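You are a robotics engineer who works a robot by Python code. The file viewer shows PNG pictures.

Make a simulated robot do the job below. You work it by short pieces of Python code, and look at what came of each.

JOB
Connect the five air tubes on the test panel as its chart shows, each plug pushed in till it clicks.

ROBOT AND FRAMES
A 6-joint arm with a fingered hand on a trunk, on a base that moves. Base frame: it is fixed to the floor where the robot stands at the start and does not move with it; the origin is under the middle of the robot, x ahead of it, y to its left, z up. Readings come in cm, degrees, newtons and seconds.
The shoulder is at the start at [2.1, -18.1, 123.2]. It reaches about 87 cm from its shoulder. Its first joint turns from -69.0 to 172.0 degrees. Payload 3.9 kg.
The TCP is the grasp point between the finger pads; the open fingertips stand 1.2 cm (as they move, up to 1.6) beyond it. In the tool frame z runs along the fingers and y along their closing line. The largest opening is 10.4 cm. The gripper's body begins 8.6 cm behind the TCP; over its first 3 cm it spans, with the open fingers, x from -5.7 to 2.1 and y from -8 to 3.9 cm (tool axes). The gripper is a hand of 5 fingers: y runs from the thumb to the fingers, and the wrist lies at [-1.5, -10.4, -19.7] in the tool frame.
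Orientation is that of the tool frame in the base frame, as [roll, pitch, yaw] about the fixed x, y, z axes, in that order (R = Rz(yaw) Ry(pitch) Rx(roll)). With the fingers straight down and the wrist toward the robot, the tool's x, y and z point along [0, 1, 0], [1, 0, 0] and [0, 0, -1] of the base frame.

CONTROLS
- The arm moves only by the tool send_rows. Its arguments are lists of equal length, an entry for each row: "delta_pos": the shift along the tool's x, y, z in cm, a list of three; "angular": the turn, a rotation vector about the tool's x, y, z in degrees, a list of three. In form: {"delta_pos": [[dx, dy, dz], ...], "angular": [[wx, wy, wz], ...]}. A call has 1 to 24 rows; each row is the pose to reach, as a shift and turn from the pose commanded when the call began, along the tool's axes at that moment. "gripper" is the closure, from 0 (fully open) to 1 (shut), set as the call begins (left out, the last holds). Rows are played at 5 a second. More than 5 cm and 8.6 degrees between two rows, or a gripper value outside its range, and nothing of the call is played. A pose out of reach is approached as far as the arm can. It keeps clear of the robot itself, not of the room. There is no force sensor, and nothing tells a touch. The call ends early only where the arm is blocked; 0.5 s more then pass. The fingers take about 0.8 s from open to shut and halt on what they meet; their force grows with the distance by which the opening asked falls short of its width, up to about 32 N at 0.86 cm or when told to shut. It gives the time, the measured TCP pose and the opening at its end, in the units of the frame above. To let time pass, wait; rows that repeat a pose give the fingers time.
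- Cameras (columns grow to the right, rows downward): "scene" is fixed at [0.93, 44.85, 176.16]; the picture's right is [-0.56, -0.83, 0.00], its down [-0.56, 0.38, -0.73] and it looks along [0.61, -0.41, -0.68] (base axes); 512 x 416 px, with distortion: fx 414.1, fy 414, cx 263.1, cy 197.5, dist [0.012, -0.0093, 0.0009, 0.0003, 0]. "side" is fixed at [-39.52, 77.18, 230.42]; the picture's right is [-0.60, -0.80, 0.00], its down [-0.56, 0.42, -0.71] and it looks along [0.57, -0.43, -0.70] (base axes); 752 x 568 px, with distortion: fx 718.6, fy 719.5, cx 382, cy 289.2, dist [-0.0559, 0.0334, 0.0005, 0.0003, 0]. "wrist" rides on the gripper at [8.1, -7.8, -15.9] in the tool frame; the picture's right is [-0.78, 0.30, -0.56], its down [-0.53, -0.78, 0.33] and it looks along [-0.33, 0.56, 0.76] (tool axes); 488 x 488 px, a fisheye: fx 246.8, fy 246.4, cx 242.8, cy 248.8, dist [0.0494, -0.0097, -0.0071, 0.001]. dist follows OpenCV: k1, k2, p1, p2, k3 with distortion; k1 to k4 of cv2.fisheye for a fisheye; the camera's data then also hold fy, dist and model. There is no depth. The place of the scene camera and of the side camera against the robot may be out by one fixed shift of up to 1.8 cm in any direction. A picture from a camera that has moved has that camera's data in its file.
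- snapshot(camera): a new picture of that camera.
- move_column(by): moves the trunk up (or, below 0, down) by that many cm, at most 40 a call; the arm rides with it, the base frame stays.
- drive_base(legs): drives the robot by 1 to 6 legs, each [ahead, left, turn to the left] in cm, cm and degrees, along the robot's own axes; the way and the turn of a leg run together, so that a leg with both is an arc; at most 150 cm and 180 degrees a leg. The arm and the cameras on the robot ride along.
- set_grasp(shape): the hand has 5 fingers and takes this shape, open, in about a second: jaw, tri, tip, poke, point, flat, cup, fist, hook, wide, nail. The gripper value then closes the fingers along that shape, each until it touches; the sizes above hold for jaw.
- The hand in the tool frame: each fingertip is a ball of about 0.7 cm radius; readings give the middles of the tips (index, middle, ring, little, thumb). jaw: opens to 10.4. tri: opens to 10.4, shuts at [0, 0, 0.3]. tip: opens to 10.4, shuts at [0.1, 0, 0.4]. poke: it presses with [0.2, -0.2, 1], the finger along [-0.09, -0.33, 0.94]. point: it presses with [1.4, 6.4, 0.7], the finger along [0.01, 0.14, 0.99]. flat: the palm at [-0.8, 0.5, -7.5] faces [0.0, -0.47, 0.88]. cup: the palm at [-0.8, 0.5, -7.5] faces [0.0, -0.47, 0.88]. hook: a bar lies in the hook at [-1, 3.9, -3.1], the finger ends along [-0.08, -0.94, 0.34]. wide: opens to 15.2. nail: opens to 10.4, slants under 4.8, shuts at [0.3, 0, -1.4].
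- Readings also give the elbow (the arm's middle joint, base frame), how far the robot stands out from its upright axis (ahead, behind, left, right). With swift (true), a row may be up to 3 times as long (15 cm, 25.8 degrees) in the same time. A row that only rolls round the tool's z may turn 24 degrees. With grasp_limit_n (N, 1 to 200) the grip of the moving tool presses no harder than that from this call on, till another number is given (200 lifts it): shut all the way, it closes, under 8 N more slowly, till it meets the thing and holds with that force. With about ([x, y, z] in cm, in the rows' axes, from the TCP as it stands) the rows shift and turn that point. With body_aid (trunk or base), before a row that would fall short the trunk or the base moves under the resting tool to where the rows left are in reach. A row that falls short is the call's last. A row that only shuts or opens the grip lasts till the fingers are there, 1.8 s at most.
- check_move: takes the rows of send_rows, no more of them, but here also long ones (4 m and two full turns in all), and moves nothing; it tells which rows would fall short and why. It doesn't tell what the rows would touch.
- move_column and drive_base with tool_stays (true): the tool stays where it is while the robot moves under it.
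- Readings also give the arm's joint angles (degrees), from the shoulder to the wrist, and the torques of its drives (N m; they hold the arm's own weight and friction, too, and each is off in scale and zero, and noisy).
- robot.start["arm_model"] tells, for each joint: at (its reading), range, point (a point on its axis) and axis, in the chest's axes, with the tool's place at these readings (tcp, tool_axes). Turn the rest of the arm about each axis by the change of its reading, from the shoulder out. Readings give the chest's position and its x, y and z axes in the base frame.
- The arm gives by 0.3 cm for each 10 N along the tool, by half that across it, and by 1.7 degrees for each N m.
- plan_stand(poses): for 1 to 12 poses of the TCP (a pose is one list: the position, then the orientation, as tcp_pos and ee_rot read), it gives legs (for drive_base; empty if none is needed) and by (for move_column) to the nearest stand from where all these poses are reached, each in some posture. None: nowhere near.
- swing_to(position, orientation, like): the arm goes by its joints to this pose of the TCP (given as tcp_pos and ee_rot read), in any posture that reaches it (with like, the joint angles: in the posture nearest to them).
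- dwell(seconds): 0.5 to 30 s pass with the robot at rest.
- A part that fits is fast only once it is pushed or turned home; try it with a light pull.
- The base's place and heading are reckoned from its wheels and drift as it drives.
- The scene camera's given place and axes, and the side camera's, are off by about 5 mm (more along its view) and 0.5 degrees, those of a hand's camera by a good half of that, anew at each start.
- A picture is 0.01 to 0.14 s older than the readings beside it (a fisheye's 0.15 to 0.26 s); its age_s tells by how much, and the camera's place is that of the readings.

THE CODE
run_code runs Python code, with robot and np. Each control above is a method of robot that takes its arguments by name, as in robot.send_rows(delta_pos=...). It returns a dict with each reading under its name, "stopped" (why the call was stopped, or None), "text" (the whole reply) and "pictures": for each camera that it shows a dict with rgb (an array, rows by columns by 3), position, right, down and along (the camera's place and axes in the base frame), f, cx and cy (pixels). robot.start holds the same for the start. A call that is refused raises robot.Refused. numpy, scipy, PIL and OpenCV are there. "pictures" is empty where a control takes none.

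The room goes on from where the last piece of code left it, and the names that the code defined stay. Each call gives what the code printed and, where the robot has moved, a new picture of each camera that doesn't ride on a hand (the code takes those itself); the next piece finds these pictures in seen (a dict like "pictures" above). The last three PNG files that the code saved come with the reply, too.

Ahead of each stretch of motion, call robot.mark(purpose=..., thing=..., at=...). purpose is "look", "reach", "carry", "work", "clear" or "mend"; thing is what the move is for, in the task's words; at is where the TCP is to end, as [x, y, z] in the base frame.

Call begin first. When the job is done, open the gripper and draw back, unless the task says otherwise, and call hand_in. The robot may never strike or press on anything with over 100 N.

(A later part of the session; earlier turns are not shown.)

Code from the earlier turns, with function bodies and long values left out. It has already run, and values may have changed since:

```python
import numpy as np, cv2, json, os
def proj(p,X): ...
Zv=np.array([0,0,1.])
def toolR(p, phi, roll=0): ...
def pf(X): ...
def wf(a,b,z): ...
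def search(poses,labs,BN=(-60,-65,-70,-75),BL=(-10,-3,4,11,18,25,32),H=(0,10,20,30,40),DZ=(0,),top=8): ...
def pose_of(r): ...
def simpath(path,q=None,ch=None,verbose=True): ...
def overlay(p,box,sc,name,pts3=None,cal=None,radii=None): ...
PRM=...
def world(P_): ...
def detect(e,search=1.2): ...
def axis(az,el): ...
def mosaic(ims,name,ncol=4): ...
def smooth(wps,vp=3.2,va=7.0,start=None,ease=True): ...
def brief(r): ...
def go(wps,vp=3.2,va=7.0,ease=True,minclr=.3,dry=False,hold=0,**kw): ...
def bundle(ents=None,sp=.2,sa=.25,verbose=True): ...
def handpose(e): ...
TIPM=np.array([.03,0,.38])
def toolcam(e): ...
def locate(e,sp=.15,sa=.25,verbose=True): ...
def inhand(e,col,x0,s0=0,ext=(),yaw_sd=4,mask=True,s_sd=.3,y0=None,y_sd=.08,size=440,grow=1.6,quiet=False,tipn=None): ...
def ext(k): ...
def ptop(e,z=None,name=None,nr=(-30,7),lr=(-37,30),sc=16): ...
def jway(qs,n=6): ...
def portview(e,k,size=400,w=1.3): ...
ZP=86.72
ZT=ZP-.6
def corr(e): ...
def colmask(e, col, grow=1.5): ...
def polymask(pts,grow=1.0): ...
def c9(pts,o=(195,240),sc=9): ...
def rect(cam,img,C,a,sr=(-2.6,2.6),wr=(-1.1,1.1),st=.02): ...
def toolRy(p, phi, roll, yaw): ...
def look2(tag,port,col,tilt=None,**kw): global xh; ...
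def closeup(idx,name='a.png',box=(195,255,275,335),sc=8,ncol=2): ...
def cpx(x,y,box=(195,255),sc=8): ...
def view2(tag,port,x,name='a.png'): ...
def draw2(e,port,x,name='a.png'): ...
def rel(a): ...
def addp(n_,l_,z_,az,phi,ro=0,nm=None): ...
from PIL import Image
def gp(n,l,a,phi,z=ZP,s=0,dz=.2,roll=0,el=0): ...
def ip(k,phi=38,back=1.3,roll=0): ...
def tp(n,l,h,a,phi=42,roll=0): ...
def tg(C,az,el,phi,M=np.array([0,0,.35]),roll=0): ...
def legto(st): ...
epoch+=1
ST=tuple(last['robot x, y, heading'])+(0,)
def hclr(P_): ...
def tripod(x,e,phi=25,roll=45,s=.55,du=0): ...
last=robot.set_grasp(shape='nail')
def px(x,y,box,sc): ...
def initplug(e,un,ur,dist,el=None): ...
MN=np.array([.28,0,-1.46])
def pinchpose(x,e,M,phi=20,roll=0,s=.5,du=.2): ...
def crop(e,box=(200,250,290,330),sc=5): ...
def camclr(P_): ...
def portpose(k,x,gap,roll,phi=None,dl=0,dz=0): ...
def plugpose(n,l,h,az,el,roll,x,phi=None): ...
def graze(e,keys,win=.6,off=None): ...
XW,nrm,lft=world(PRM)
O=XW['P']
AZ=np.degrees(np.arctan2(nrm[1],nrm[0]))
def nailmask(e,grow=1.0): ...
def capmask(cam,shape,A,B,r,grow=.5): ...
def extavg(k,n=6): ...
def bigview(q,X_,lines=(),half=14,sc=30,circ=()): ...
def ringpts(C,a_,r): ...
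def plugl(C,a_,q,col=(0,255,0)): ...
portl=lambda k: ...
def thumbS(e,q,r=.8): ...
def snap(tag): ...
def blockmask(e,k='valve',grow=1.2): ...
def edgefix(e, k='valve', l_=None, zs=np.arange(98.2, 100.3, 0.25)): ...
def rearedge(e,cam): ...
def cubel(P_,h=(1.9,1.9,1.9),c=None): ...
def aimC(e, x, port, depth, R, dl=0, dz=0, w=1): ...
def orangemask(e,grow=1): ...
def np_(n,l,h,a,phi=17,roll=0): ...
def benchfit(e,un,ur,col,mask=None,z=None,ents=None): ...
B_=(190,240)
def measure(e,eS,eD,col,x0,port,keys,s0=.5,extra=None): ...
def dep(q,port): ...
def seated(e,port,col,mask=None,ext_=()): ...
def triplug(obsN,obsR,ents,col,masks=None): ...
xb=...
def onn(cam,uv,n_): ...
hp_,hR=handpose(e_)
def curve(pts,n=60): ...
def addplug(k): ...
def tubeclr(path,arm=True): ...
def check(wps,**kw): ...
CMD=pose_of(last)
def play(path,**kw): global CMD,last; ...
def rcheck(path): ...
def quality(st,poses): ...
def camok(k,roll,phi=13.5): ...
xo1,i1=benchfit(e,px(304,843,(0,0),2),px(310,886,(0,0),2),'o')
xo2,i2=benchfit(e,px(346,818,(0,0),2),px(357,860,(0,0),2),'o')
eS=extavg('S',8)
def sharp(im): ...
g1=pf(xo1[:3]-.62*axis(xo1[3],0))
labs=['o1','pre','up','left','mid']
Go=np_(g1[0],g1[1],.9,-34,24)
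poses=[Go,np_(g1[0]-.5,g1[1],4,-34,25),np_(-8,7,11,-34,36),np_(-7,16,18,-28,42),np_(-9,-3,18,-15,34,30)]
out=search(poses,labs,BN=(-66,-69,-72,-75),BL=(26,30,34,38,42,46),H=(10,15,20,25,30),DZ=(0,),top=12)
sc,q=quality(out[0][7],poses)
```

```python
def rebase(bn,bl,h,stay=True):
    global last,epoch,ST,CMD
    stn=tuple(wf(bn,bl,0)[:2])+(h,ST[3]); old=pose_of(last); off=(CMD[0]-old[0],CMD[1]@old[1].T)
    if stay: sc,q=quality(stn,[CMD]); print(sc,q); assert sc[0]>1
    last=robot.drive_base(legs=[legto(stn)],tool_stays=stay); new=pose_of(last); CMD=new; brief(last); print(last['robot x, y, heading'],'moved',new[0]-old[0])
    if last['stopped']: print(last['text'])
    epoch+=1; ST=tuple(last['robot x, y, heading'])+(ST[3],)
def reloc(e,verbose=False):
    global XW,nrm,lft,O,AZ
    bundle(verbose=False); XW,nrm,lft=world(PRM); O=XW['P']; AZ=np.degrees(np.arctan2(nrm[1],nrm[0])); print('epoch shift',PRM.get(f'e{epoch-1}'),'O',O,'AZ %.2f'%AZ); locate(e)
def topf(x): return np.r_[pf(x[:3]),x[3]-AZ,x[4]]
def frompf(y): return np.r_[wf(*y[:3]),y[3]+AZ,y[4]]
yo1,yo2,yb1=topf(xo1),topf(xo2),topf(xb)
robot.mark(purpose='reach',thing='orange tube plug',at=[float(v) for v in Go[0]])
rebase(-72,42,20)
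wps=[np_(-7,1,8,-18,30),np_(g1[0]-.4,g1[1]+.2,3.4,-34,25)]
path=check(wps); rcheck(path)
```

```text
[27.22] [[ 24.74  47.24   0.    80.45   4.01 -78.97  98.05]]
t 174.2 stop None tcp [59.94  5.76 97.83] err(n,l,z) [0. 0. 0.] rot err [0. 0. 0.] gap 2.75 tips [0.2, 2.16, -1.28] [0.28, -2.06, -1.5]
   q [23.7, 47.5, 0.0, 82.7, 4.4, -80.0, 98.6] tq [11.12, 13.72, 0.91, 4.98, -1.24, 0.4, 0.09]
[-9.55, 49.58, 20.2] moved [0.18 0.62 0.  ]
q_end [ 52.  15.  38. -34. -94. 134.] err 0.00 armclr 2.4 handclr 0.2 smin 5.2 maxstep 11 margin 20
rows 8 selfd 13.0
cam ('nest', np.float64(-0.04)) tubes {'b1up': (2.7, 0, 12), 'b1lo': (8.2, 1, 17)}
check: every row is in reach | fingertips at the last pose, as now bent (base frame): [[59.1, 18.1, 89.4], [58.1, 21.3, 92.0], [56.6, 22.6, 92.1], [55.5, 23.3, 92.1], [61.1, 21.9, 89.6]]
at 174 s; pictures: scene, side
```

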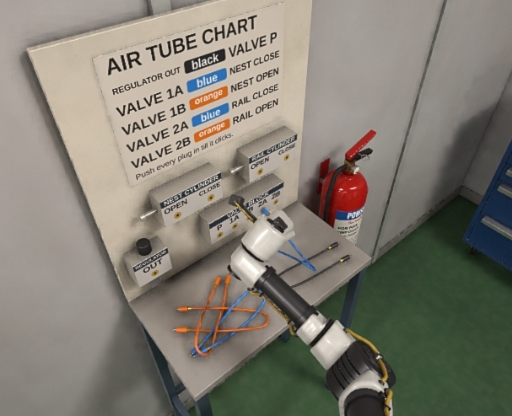

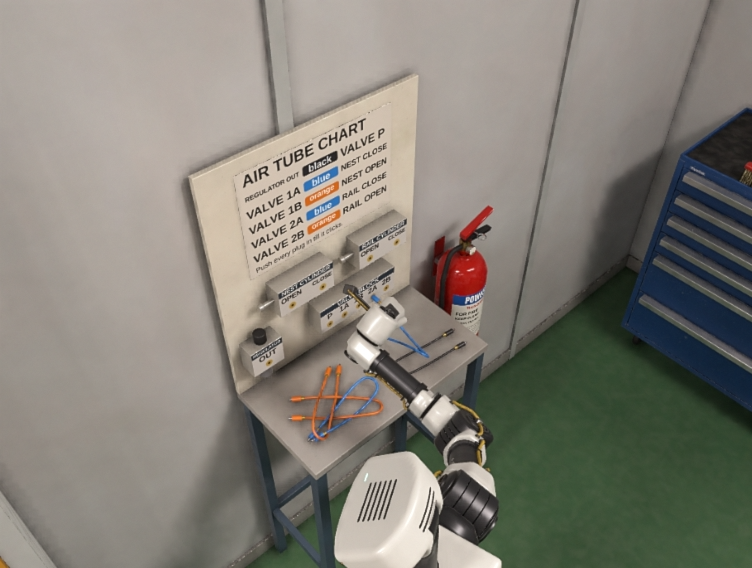

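```python
e=snap('ep3'); detect(e,search=2.0); print(list(e['rings'])); reloc(e)
wps=[np_(-9,1,6,-18,30),np_(-7.5,5.5,3.2,-32,26),np_(g1[0]-.5,g1[1]+.2,2.7,-34,25)]
path=check(wps); rcheck(path)
assert min(camclr(p_)[1] for p_ in path)>.6
go(wps,hold=2,minclr=.2,gripper=.81)
e=snap('pre_o1'); print(last['fingertips']); Image.fromarray(e['rgb']).resize((976,976),Image.BICUBIC).save('a.png'); overlay(e,(190,240,310,350),8,'b.png');
```

```text
['P', '1A', '1B', '2B', 'RC', 'RO']
epoch shift [0.14 0.08 0.18] O [65.99 15.09 97.41] AZ 5.93
locate ['P', '1A', '1B', '2B', 'RC', 'RO'] res px 0.14 corr [ 0.01 -0.06 -0.07 -0.   -0.08 -0.  ] hand-cmd(n,l,z) [ 0.03 -0.06 -0.07] [-0.   -0.08 -0.  ]
q_end [ 52.  15.  37. -34. -93. 135.] err 0.00 armclr 2.5 handclr 1.3 smin 5.1 maxstep 11 margin 19
rows 9 selfd 13.0
cam ('nest', np.float64(0.99)) tubes {'b1up': (2.4, 0, 12), 'b1lo': (7.2, 2, 12)}
check: every row is in reach | fingertips at the last pose, as now bent (base frame): [[59.1, 18.4, 88.7], [58.1, 21.6, 91.3], [56.6, 22.8, 91.4], [55.5, 23.6, 91.4], [61.1, 22.1, 88.9]]
q_end [ 52.  15.  37. -34. -93. 135.] err 0.00 armclr 2.5 handclr 1.3 smin 5.1 maxstep 11 margin 19
rows 11 selfd 13.0
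t 176.4 stop None tcp [60.3  20.01 87.36] err(n,l,z) [-0.06 -0.04 -0.  ] rot err [-0.13 -0.05 -0.27] gap 1.93 tips [0.2, 1.77, -1.4] [0.31, -1.81, -1.59]
   q [50.9, 14.5, 0.0, 39.1, -33.9, -94.3, 134.6] tq [17.69, 4.03, 0.56, 6.84, -1.35, -0.21, 0.09]
[[0.2, 1.77, -1.4], [-0.76, -0.35, -4.69], [-2.53, -0.69, -5.5], [-3.63, -0.78, -6.17], [0.31, -1.81, -1.59]]
at 176 s; pictures: scene, side, a.png, b.png
```

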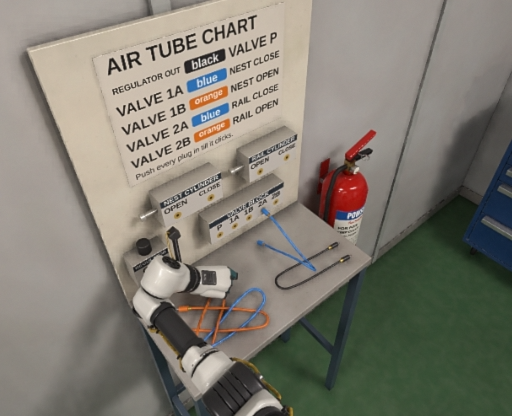

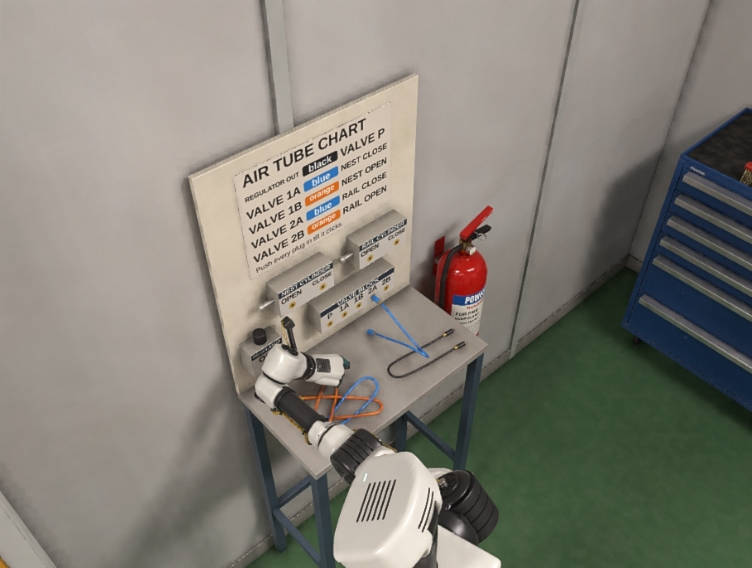

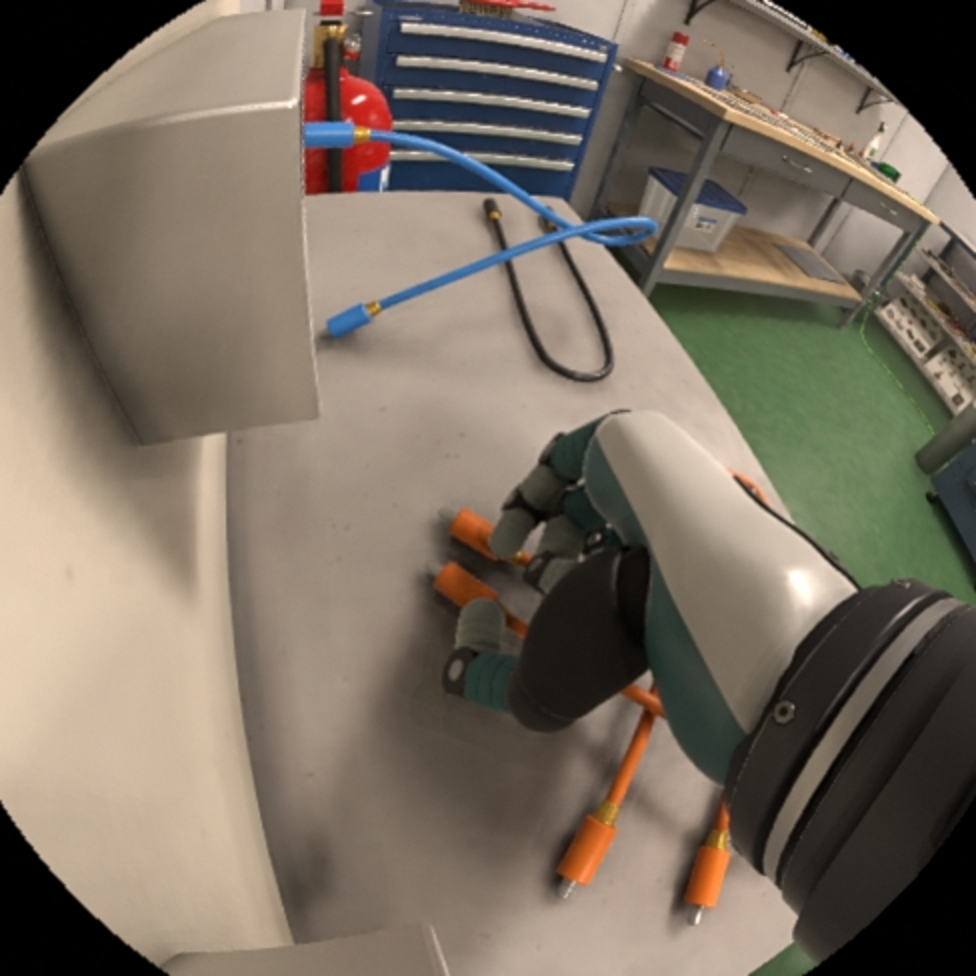

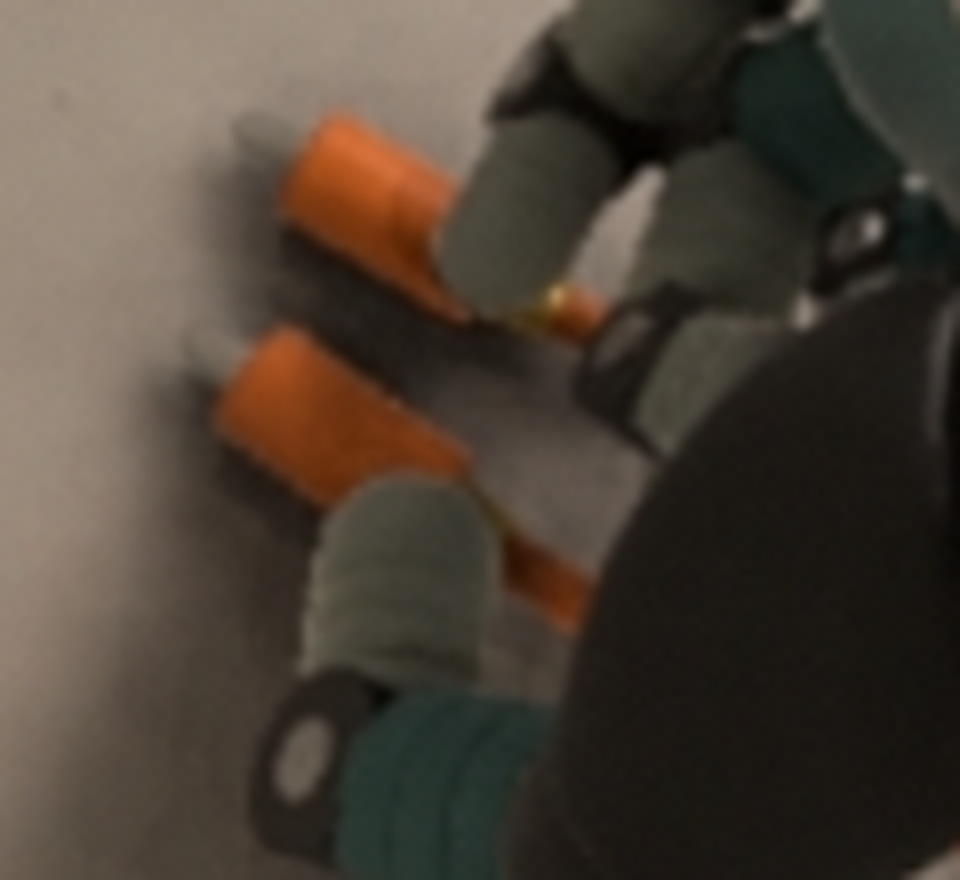

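```python
def indexmask(e,grow=1.0):
    d=proj(toolcam(e),e['tips'][0])[0]-proj(toolcam(e),[0.2,1.77,-1.4])[0]
    return polymask([(190+x/8-.5+d[0],240+y/8-.5+d[1]) for x,y in [(438,260),(460,190),(500,120),(620,130),(600,190),(545,290),(500,315),(460,300)]],grow)
o2m=polymask([(190+x/8,240+y/8) for x,y in [(220,100),(340,90),(620,280),(590,350),(460,335),(270,230)]],1)
xo,ims=benchfit(e,px(250,372,B_,8),px(440,505,B_,8),'o',nailmask(e)|o2m); mosaic(ims,'b.png'); print(yo1)
def pickpose(x,e,a,tilt,roll=0,s=.62,du=.25):
    g_=x[:3]-s*axis(x[3],x[4])+du*Zv; R_=toolR(axis(rel(a),0),tilt,roll); hp_,hR=handpose(e); dR=hR@e['cmd'][1].T
    return g_-R_@np.array([.3,-.05,-1.47])-(hp_-e['cmd'][0]),dR.T@R_
xo[2]=ZP+.0; xo[4]=-3
Pg=pickpose(xo,e,-35,23,du=.27); print(camclr(Pg),pf(Pg[0]+Pg[1]@MN)-[0,0,ZT]); hclr(Pg)
```

```text
plug n,l,h [-4.56  5.07  0.61] dir -50.8 el 0.8
[ -4.52   5.03  86.72 -53.49  -5.13]
('panel', np.float64(1.79)) [-4.93  5.55  0.89]
table 11 0.31 [-2.6   9.17 87.43]
at 176 s; pictures: b.png
```

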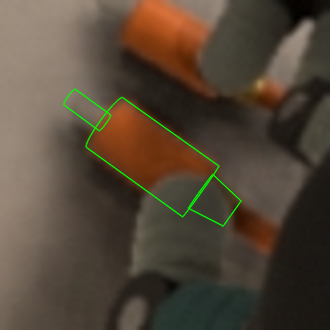

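```python
def pick(Pg,lift=2.4,back=.6,F=22):
    go([Pg],vp=1.6,hold=1,minclr=-.5); ea=snap('g0')
    play([CMD],gripper=1.0,grasp_limit_n=5); eb=snap('g5')
    if np.linalg.norm(eb['tips'][0]-eb['tips'][4])<1.9: print('no hold'); mosaic([crop(q) for q in (ea,eb)],'a.png'); return
    p0,R0=CMD; up=lambda t:(p0+t*lift*Zv-t*t*back*nrm,R0)
    play([up(0),up(.3),up(.65),up(1),up(1),up(1)],gripper=1.0,grasp_limit_n=F); ed=snap('glift')
    mosaic([crop(q) for q in (ea,eb,ed)],'a.png'); return ed
ed=pick(Pg)
xh,ims=inhand(ed,'o',np.array([.85,-.15,-1.0,18,3.]),s0=.6,mask=nailmask(ed),yaw_sd=15,s_sd=1); mosaic(ims,'b.png')
```

```text
q_end [ 56.  15.  27. -33. -89. 137.] err 0.00 armclr 1.4 handclr 0.3 smin 3.5 maxstep 4 margin 22
rows 5 selfd 15.4
t 177.9 stop None tcp [60.59 20.11 86.17] err(n,l,z) [-0.05  0.04  0.62] rot err [-0.67 -0.09 -0.2 ] gap 2.04 tips [0.24, 1.62, -1.4] [0.31, -1.81, -1.59]
   q [55.3, 14.4, 0.0, 28.8, -33.9, -90.7, 136.8] tq [13.14, 2.22, 1.15, 2.61, 0.47, 0.21, 0.06]
t 179.2 stop None tcp [60.72 20.02 86.16] err(n,l,z) [ 0.07 -0.06  0.61] rot err [-0.56 -0.26 -0.12] gap 0.73 tips [0.39, 0.72, -1.57] [0.28, -1.26, -1.62]
   q [55.2, 14.5, 0.0, 29.1, -33.7, -90.7, 136.8] tq [12.62, 2.23, 0.84, 3.81, 0.66, 0.22, -0.1]
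t 180.9 stop None tcp [60.03 20.07 88.  ] err(n,l,z) [-0.01  0.06  0.05] rot err [-0.05 -0.09 -0.06] gap 0.0 tips [0.82, 0.35, -1.59] [0.29, -0.62, -1.6]
   q [51.9, 14.9, 0.0, 38.9, -32.7, -96.3, 133.0] tq [17.84, 3.96, 0.74, 6.39, -1.43, -0.18, 0.09]
glift C [ 2.14 -1.61 -3.88] phi 5.5 yaw -0.1 s 1.36 off [ 0.23 -1.48 -2.42] tip [ 4.23 -1.62 -3.68] rms 2.91
at 181 s; pictures: scene, side, a.png, b.png
```

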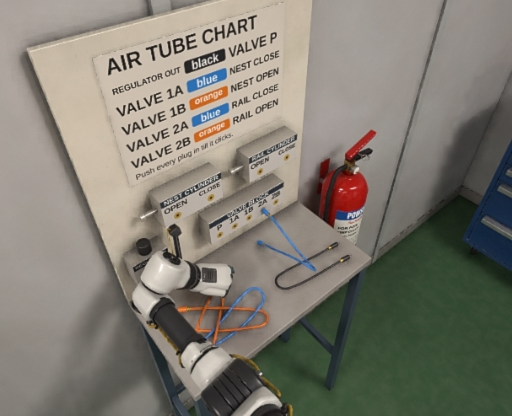

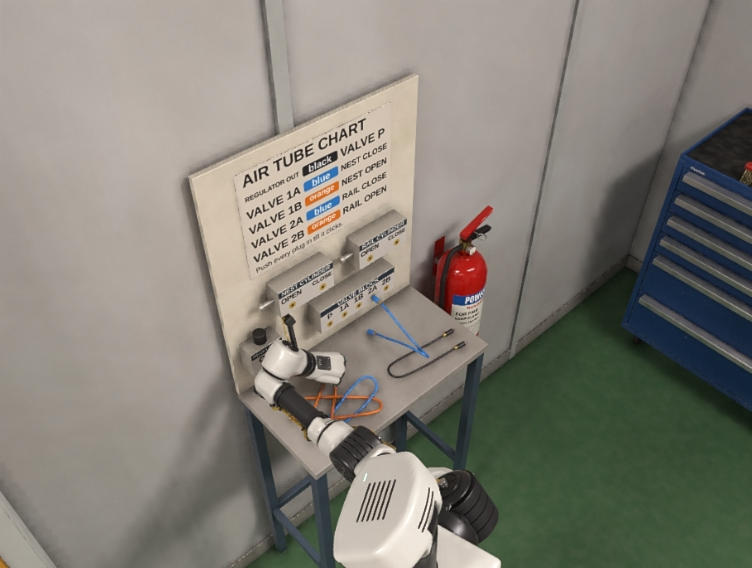

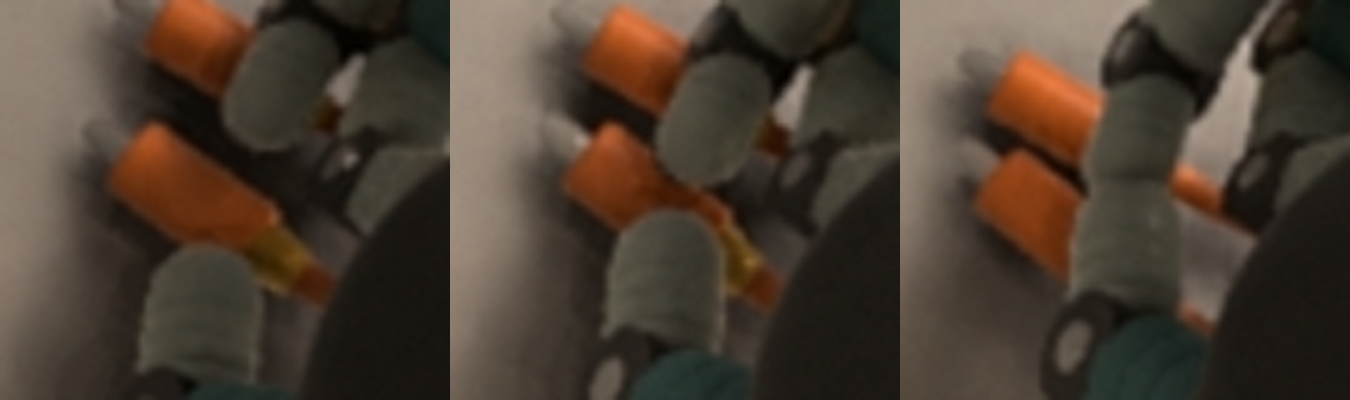

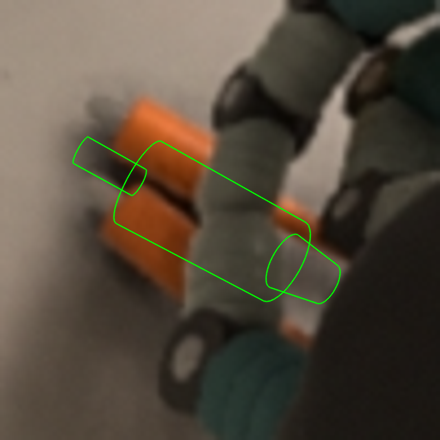

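```python
def tp(n,l,h,a,phi=30,roll=0):
    R_=toolR(axis(rel(a),0),phi,roll); return wf(n,l,ZT+h)-R_@TIPM,R_
robot.mark(purpose='mend',thing='orange tube plug (too near its twin for the nails): move it aside',at=[float(v) for v in tp(-4.9,5.3,.6,-40)[0]])
wps=[tp(-7,6.5,3.0,-38,31)]; path=check(wps)
go(wps,minclr=.2,gripper=.8,grasp_limit_n=200)
last=robot.set_grasp(shape='tip'); brief(last)
play([CMD],gripper=.8); print(last['fingertips'])
e=snap('pre_o1t'); overlay(e,(170,230,310,350),7,'a.png'); ptop(e,name='b.png',nr=(-12,0),lr=(-2,12),sc=60);
```

```text
q_end [  45.   13.   51.  -37. -100.  138.] err 0.00 armclr 2.5 handclr 0.5 smin 5.4 maxstep 6 margin 15
rows 4 selfd 15.3
cam ('nest', np.float64(0.02)) tubes {'b1up': (15.6, 0, 13), 'b1lo': (14.2, 0, 13)}
q_end [  45.   13.   51.  -37. -100.  138.] err 0.00 armclr 2.5 handclr 0.5 smin 5.4 maxstep 6 margin 15
rows 4 selfd 15.3
t 182.2 stop None tcp [58.16 20.86 89.31] err(n,l,z) [-0.02 -0.09 -0.1 ] rot err [ 0.2  -0.01  0.07] gap 2.15 tips [0.28, 1.85, -1.38] [0.22, -1.87, -1.48]
   q [44.2, 13.1, 0.0, 52.8, -37.2, -100.8, 137.8] tq [17.22, 4.27, 0.67, 7.02, -1.53, -0.02, 0.11]
t 183.1 stop None tcp [58.18 20.86 89.33] err(n,l,z) [-0.   -0.09 -0.08] rot err [ 0.2  -0.01  0.07] gap 9.34 tips [-0.01, 5.81, 0.14] [0.16, -5.82, 0.2]
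   q [44.3, 13.1, 0.0, 52.8, -37.2, -100.8, 137.8] tq [16.98, 4.19, 0.79, 6.61, -1.45, -0.13, 0.12]
t 185.0 stop None tcp [58.18 20.86 89.33] err(n,l,z) [-0.   -0.09 -0.08] rot err [ 0.2  -0.01  0.07] gap 1.96 tips [0.1, 0.98, 0.28] [0.13, -1.38, 0.14]
   q [44.2, 13.2, 0.0, 52.8, -37.2, -100.8, 137.8] tq [16.98, 4.25, 0.78, 6.72, -1.39, -0.18, 0.06]
[[0.1, 0.98, 0.28], [-0.94, -0.35, -4.9], [-2.49, -0.69, -5.76], [-3.7, -0.88, -6.25], [0.13, -1.38, 0.14]]
at 185 s; pictures: scene, side, a.png, b.png
```

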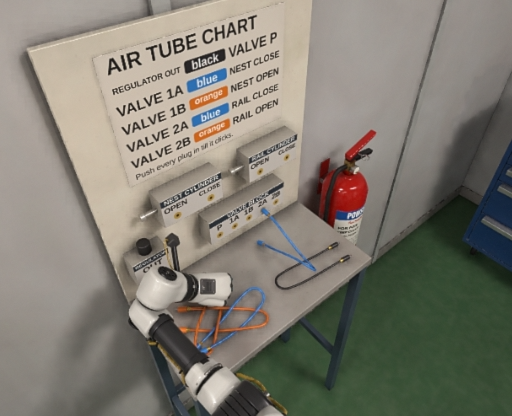

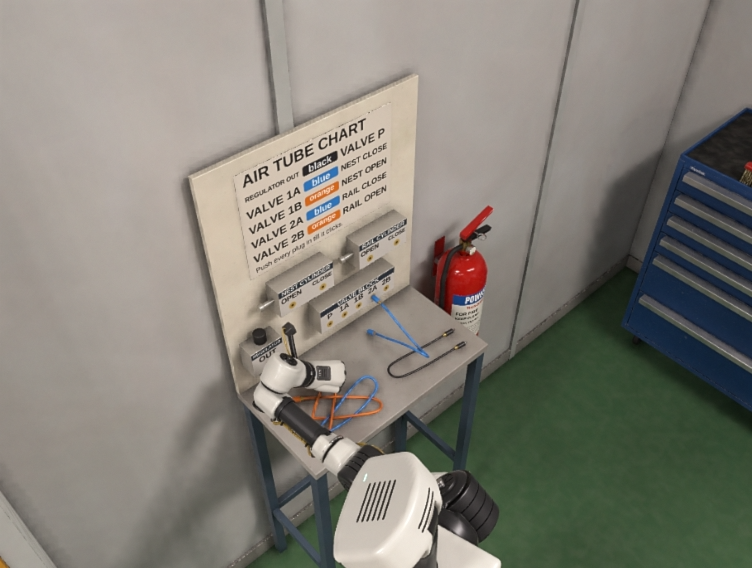

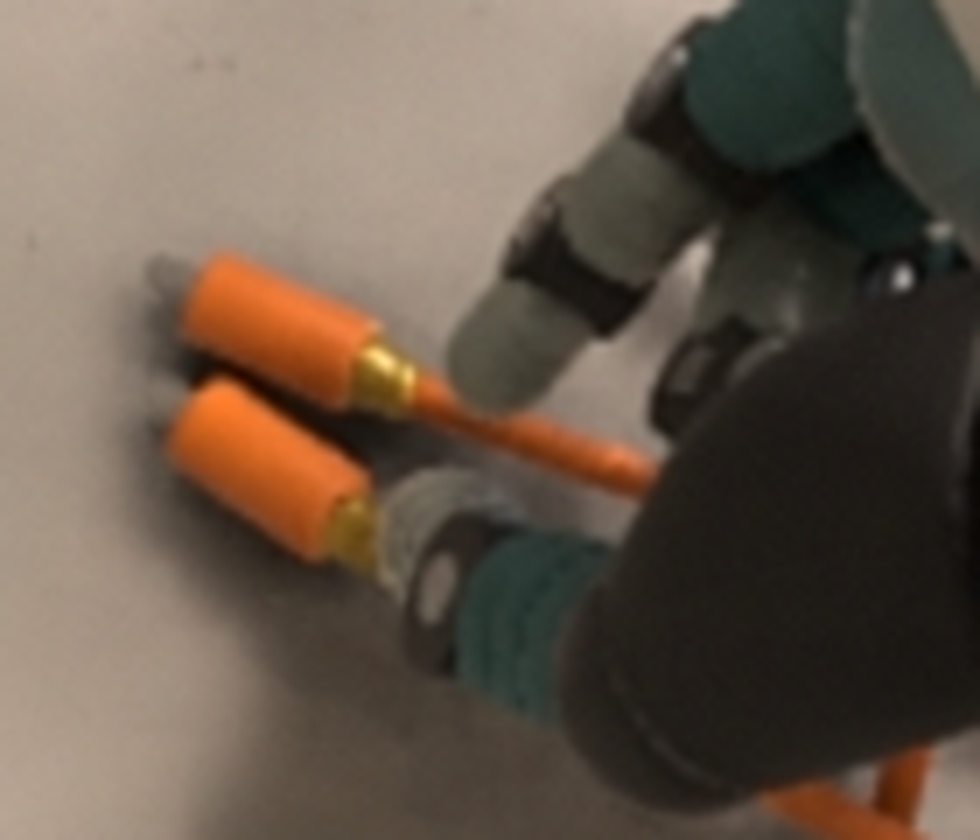

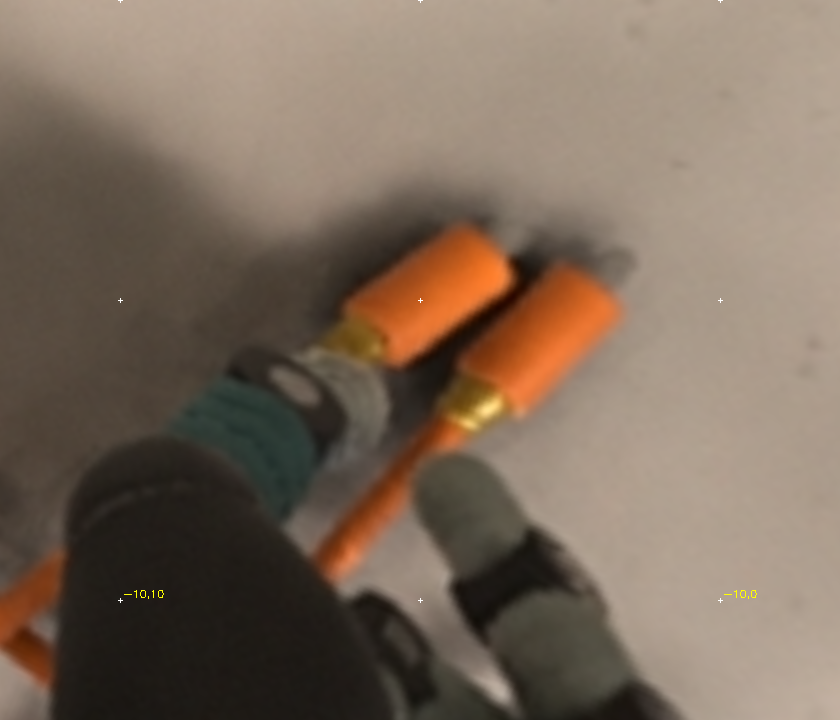

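```python
_go=go
def go(wps,vp=3.2,va=7.0,ease=True,minclr=.3,dry=False,hold=0,mincam=.5,**kw):
    path=smooth(wps,vp,va,ease=ease); path+=[path[-1]]*hold; rows,q=simpath(path); cm=min((camclr(p_) for p_ in path),key=lambda c:c[1]); print('rows',len(path),'cam',cm)
    if dry: return path
    assert rows[:,6].max()<.3 and rows[:,7].min()>0 and rows[:,8].min()>minclr and rows[:,11].min()>1 and cm[1]>mincam,'path check'
    return play(path,**kw)
def byindex(n,l,h,a,phi=30,y=1.8):
    p_,R_=tp(n,l,h,a,phi); return p_-y*R_[:,1],R_
wps=[byindex(-6.75,5.6,1.9,-42),byindex(-6.7,5.55,.8,-42),byindex(-5.85,4.4,.72,-42)]
go(wps,vp=1.1,hold=1,minclr=-.3)
e=snap('seat_o1t'); ptop(e,name='b.png',nr=(-12,0),lr=(-2,12),sc=60); hp_,hR=handpose(e); print(pf(hp_+e['tips']@hR.T)[[0,4]]-[0,0,ZT])
```

```text
q_end [ 56.  13.  26. -37. -92. 148.] err 0.00 armclr 1.2 handclr 0.9 smin 3.5 maxstep 6 margin 15
rows 8 cam ('nest', np.float64(0.26))
Traceback (most recent call last):
  File "code148", line 10, in <module>
    go(wps,vp=1.1,hold=1,minclr=-.3)
    ~~^^^^^^^^^^^^^^^^^^^^^^^^^^^^^^
  File "code148", line 5, in go
    assert rows[:,6].max()<.3 and rows[:,7].min()>0 and rows[:,8].min()>minclr and rows[:,11].min()>1 and cm[1]>mincam,'path check'
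           ^^^^^^^^^^^^^^^^^^^^^^^^^^^^^^^^^^^^^^^^^^^^^^^^^^^^^^^^^^^^^^^^^^^^^^^^^^^^^^^^^^^^^^^^^^^^^^^^^^^^^^^^^^^
AssertionError: path check
at 185 s; pictures: none, as the robot has not moved
```

```python
wps=[(CMD[0]-1.2*Zv,CMD[1]),byindex(-6.7,5.55,1.3,-42),byindex(-6.7,5.55,.8,-42),byindex(-5.85,4.4,.72,-42)]
path=go(wps,vp=1.1,dry=True); print(camclr(CMD),[camclr(p_) for p_ in path])
go(wps,vp=1.1,hold=1,minclr=-.3,mincam=.2)
e=snap('seat_o1t'); ptop(e,name='b.png',nr=(-12,0),lr=(-2,12),sc=60); hp_,hR=handpose(e); print(pf(hp_+e['tips']@hR.T)[[0,4]]-[0,0,ZT])
```

```text
q_end [ 56.  13.  26. -37. -92. 148.] err 0.00 armclr 1.2 handclr 1.4 smin 3.5 maxstep 7 margin 15
rows 7 cam ('nest', np.float64(0.98))
('nest', np.float64(1.79)) [('nest', np.float64(1.79)), ('nest', np.float64(1.59)), ('nest', np.float64(0.98)), ('nest', np.float64(0.99)), ('nest', np.float64(1.24)), ('nest', np.float64(1.29)), ('nest', np.float64(1.29))]
q_end [ 56.  13.  26. -37. -92. 148.] err 0.00 armclr 1.2 handclr 1.4 smin 3.5 maxstep 7 margin 15
rows 8 cam ('nest', np.float64(0.98))
t 186.8 stop None tcp [60.63 20.35 87.23] err(n,l,z) [ 0.01 -0.1   0.09] rot err [-0.11 -0.29  0.22] gap 1.89 tips [-0.06, 1.67, 0.37] [-0.03, -1.91, 0.24]
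   q [55.0, 12.9, 0.0, 29.3, -37.6, -92.8, 147.1] tq [16.96, 4.22, 1.01, 5.39, -0.89, -0.23, 0.04]
[[-5.67  4.32  0.76]
 [-3.31  7.01  0.89]]
at 187 s; pictures: scene, side, b.png
```

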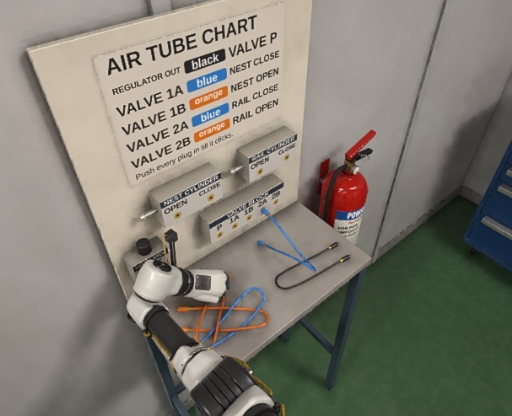

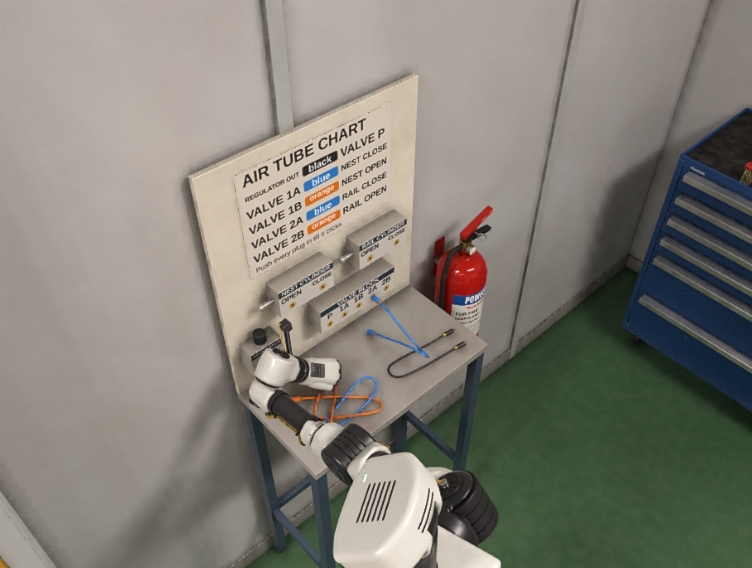

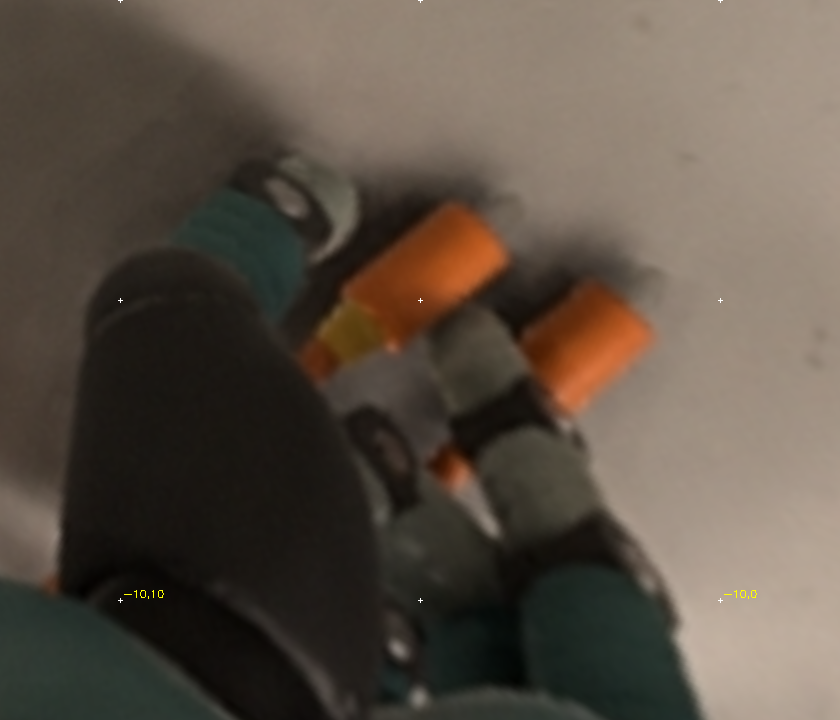

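```python
wps=[tp(-7.2,8.3,3.5,-42,31),tp(-9,12,9.5,-36,37),tp(-8,18,15,-30,42)]
p0=CMD[0]-.2*Zv
play([(p0,CMD[1])]); play([CMD],gripper=1.0,grasp_limit_n=200)
assert np.linalg.norm(np.subtract(last['fingertips'][0],last['fingertips'][4]))>1.9
robot.mark(purpose='carry',thing='orange tube, out of the tangle',at=[float(v) for v in wps[-1][0]])
go(wps,vp=2.4,hold=1,minclr=0)
e=snap('unhook'); eS=ext('S'); eD=ext('D')
Image.fromarray(eS['rgb'][240:390,130:300]).resize((1020,900),Image.BICUBIC).save('a.png'); Image.fromarray(e['rgb']).resize((976,976),Image.BICUBIC).save('b.png')
```

```text
t 187.4 stop None tcp [60.53 20.53 87.36] err(n,l,z) [-0.07  0.09  0.42] rot err [-0.17 -0.37  0.12] gap 2.2 tips [-0.06, 1.67, 0.37] [-0.03, -1.91, 0.24]
   q [55.0, 12.9, 0.0, 29.1, -37.7, -92.6, 147.2] tq [16.59, 2.98, 0.84, 4.67, -0.76, -0.23, 0.02]
t 188.3 stop None tcp [60.54 20.56 87.36] err(n,l,z) [-0.05  0.12  0.42] rot err [-0.11 -0.29  0.12] gap 0.87 tips [0.06, 0.89, 0.41] [0.1, -1.46, 0.34]
   q [55.3, 12.9, 0.0, 28.7, -37.5, -92.6, 147.2] tq [16.67, 3.15, 0.91, 5.44, -0.77, -0.41, -0.05]
q_end [  44.   -0.   73.  -57. -106.  127.] err 0.00 armclr 1.5 handclr 1.0 smin 3.9 maxstep 9 margin 7
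rows 12 cam ('nest', np.float64(0.25))
Traceback (most recent call last):
  File "code150", line 6, in <module>
    go(wps,vp=2.4,hold=1,minclr=0)
    ~~^^^^^^^^^^^^^^^^^^^^^^^^^^^^
  File "code148", line 5, in go
    assert rows[:,6].max()<.3 and rows[:,7].min()>0 and rows[:,8].min()>minclr and rows[:,11].min()>1 and cm[1]>mincam,'path check'
           ^^^^^^^^^^^^^^^^^^^^^^^^^^^^^^^^^^^^^^^^^^^^^^^^^^^^^^^^^^^^^^^^^^^^^^^^^^^^^^^^^^^^^^^^^^^^^^^^^^^^^^^^^^^
AssertionError: path check
at 188 s; pictures: scene, side
```

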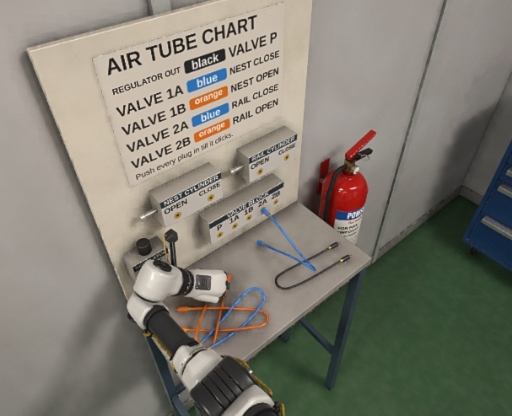

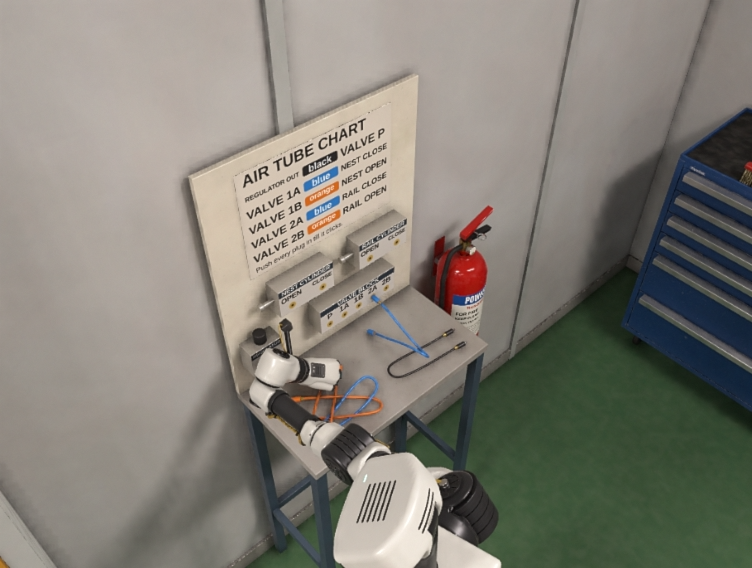

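```python
wps=[tp(-7.2,7.8,1.8,-42,31),tp(-9,10.5,5,-39,34),tp(-9,14,11,-34,38),tp(-8,18,15,-30,42)]
go(wps,vp=2.4,hold=1,minclr=0)
e=snap('unhook'); eS=ext('S'); eD=ext('D')
Image.fromarray(eS['rgb'][240:390,130:300]).resize((1020,900),Image.BICUBIC).save('a.png'); Image.fromarray(e['rgb']).resize((976,976),Image.BICUBIC).save('b.png')
```

```text
q_end [  44.   -0.   73.  -57. -106.  127.] err 0.00 armclr 1.6 handclr 1.6 smin 4.0 maxstep 10 margin 7
rows 12 cam ('nest', np.float64(0.95))
t 191.2 stop None tcp [ 55.9   32.27 101.39] err(n,l,z) [-0.03 -0.01  0.05] rot err [-0.03  0.12  0.  ] gap 0.66 tips [0.07, 0.81, 0.34] [-0.12, -1.3, 0.3]
   q [43.5, -0.5, 0.0, 74.0, -57.6, -106.7, 126.9] tq [16.84, 0.63, 0.77, 5.89, -1.32, 0.3, 0.1]
at 191 s; pictures: scene, side, a.png, b.png
```

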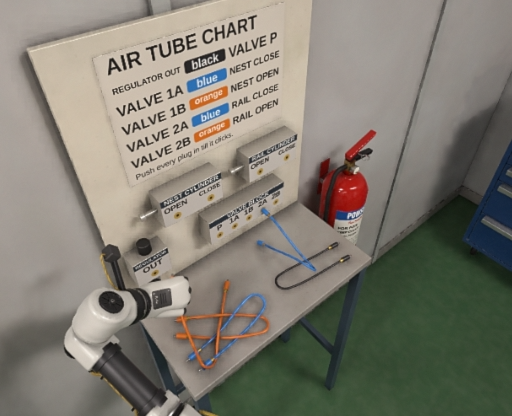

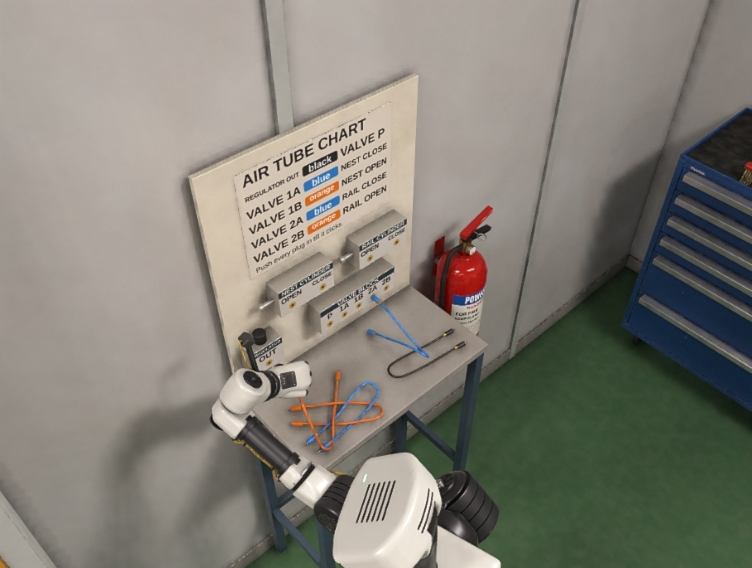

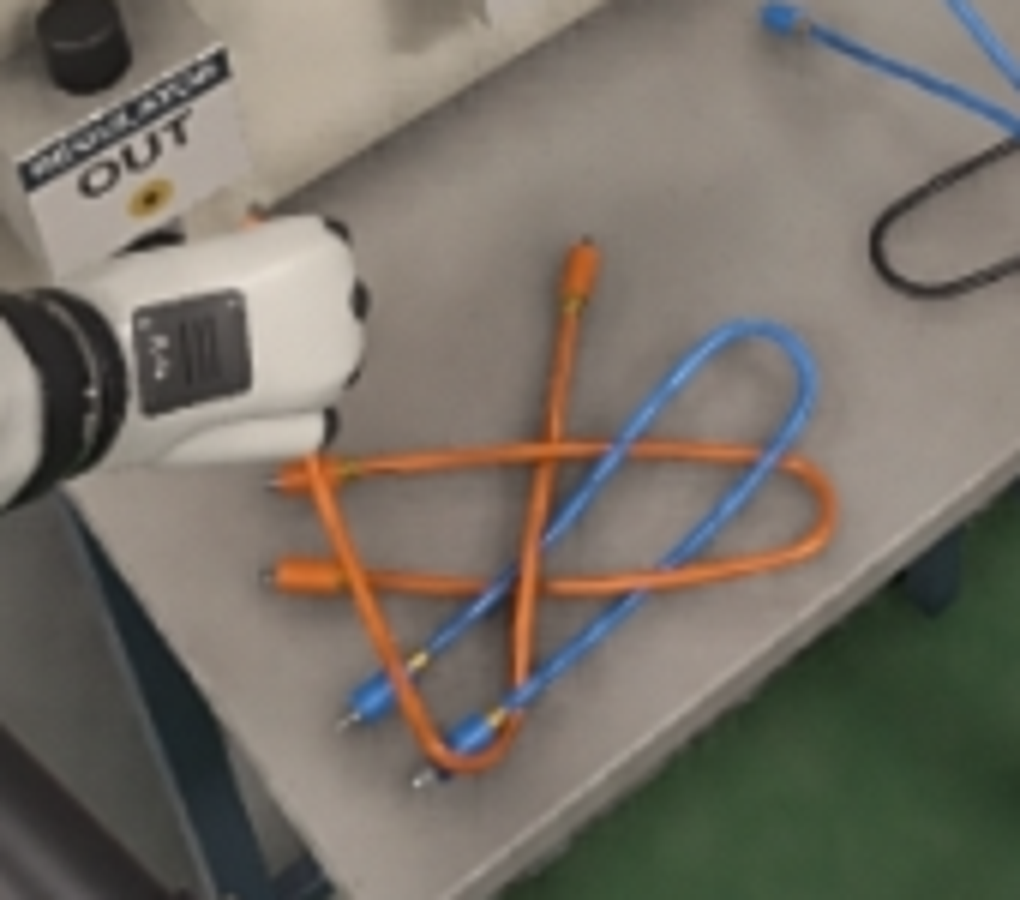

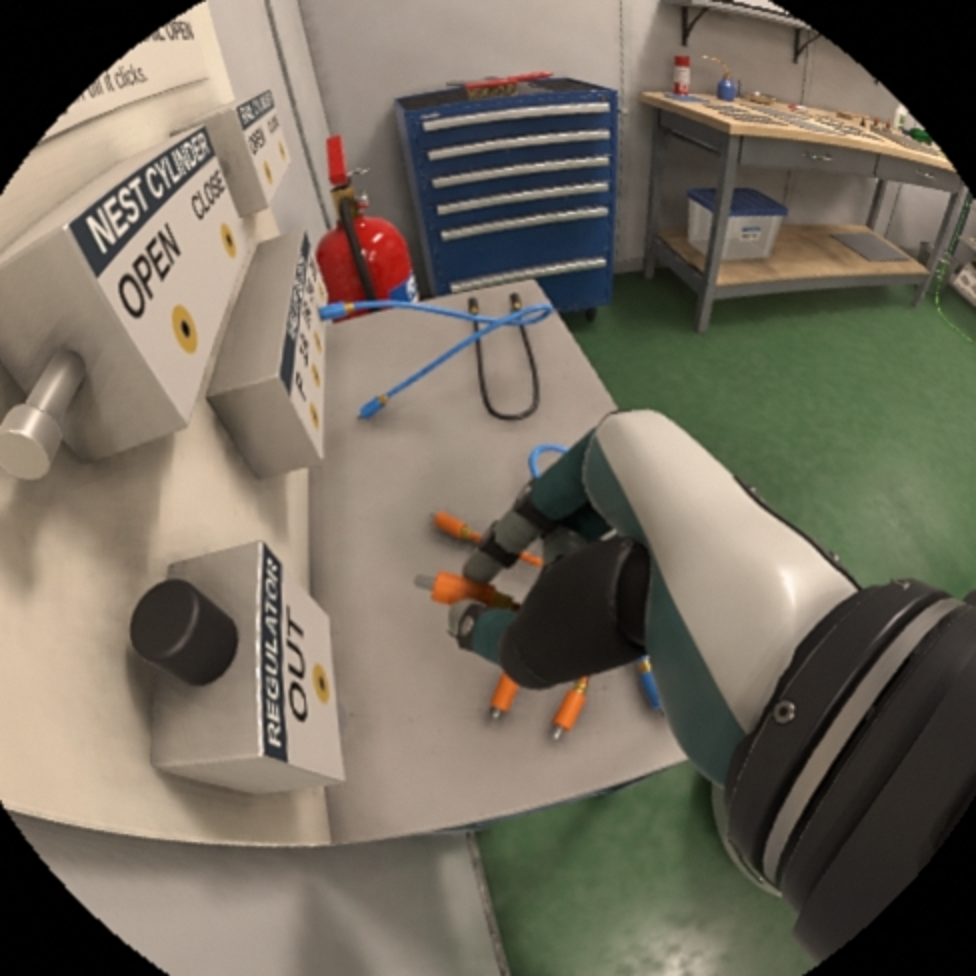

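```python
wps=[tp(-6,22,7,-5,36),tp(-2.8,23,2.5,10,31),tp(-2.1,23.2,.95,12,30)]
path=go(wps,dry=True); print(quality(ST,[np_(-2.1,23.2,.9,12,15)]),camclr(np_(-2.1,23.2,.9,12,15))); hclr(np_(-2.1,23.2,.9,12,15)); t=rcheck(path); assert 'every row' in t
robot.mark(purpose='mend',thing='orange tube plug: lay it free for the nail grip',at=[float(v) for v in wps[-1][0]])
go(wps,vp=2.4,minclr=0)
play([CMD],gripper=.72)
go([tp(-2.8,23.2,3.6,12,22)],vp=2.5,minclr=0)
last=robot.set_grasp(shape='nail'); play([CMD],gripper=.78)
play([CMD]*2)
e=snap('pre_o1n'); eS=ext('S')
Image.fromarray(eS['rgb'][240:390,130:300]).resize((1020,900),Image.BICUBIC).save('a.png'); Image.fromarray(e['rgb']).resize((976,976),Image.BICUBIC).save('b.png')
```

```text
q_end [ 35.   2.  68. -37. -76. 103.] err 0.00 armclr 8.7 handclr 2.0 smin 9.6 maxstep 5 margin 10
rows 9 cam ('reg', np.float64(8.21))
(array([20.94]), array([[ 44.55,   1.96,   0.  ,  52.71, -36.18, -82.68,  96.92]])) ('panel', np.float64(5.82))
table 11 0.8 [-2.95 27.26 87.41]
knob 13 1.12 [-1.61 18.54 90.07]
check: every row is in reach | fingertips at the last pose, as now bent (base frame): [[61.8, 37.2, 87.1], [57.8, 36.9, 92.1], [56.0, 36.5, 91.9], [54.7, 36.2, 91.7], [61.1, 39.1, 87.1]]
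q_end [ 35.   2.  68. -37. -76. 103.] err 0.00 armclr 8.7 handclr 2.0 smin 9.6 maxstep 5 margin 10
rows 9 cam ('reg', np.float64(8.21))
t 195.2 stop None tcp [61.28 37.63 87.88] err(n,l,z) [-0.05 -0.25  0.53] rot err [ 0.04 -0.41  0.12] gap 0.17 tips [0.16, 0.44, 0.36] [0.12, -0.79, 0.24]
   q [34.7, 1.9, 0.0, 69.6, -37.6, -76.3, 102.3] tq [11.77, 0.8, 0.75, 4.47, -0.51, -0.05, -0.06]
t 196.4 stop None tcp [61.39 37.95 87.38] err(n,l,z) [0.09 0.06 0.03] rot err [ 0.2  -0.04  0.07] gap 3.05 tips [0.0, 2.21, 0.33] [-0.02, -2.2, 0.29]
   q [34.5, 1.7, 0.0, 69.4, -37.7, -76.2, 102.6] tq [16.62, 0.87, 0.83, 6.69, -1.36, 0.34, 0.13]
q_end [ 40.   2.  68. -36. -86.  95.] err 0.00 armclr 9.1 handclr 2.0 smin 9.7 maxstep 4 margin 25
rows 4 cam ('panel', np.float64(7.43))
t 197.5 stop None tcp [60.65 37.75 90.25] err(n,l,z) [-0.01 -0.08  0.23] rot err [ 0.06 -0.19  0.17] gap 3.04 tips [0.0, 2.21, 0.33] [-0.05, -2.12, 0.26]
   q [39.7, 1.5, 0.0, 68.7, -36.6, -85.9, 94.9] tq [16.76, 1.52, 0.64, 6.84, -1.27, 0.21, 0.08]
t 200.5 stop None tcp [60.64 37.72 90.22] err(n,l,z) [-0.02 -0.11  0.2 ] rot err [ 0.09 -0.29  0.17] gap 2.23 tips [0.4, 1.79, -1.42] [0.13, -1.88, -1.47]
   q [39.6, 1.5, 0.0, 68.7, -36.6, -85.9, 94.9] tq [17.06, 0.98, 0.85, 6.82, -1.36, 0.33, 0.12]
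t 201.1 stop None tcp [60.64 37.72 90.22] err(n,l,z) [-0.02 -0.11  0.2 ] rot err [ 0.09 -0.29  0.17] gap 2.35 tips [0.22, 1.96, -1.43] [0.22, -2.02, -1.46]
   q [39.6, 1.5, 0.0, 68.7, -36.6, -85.9, 94.9] tq [17.15, 1.28, 0.79, 6.93, -1.3, 0.33, 0.05]
at 201 s; pictures: scene, side, a.png, b.png
```

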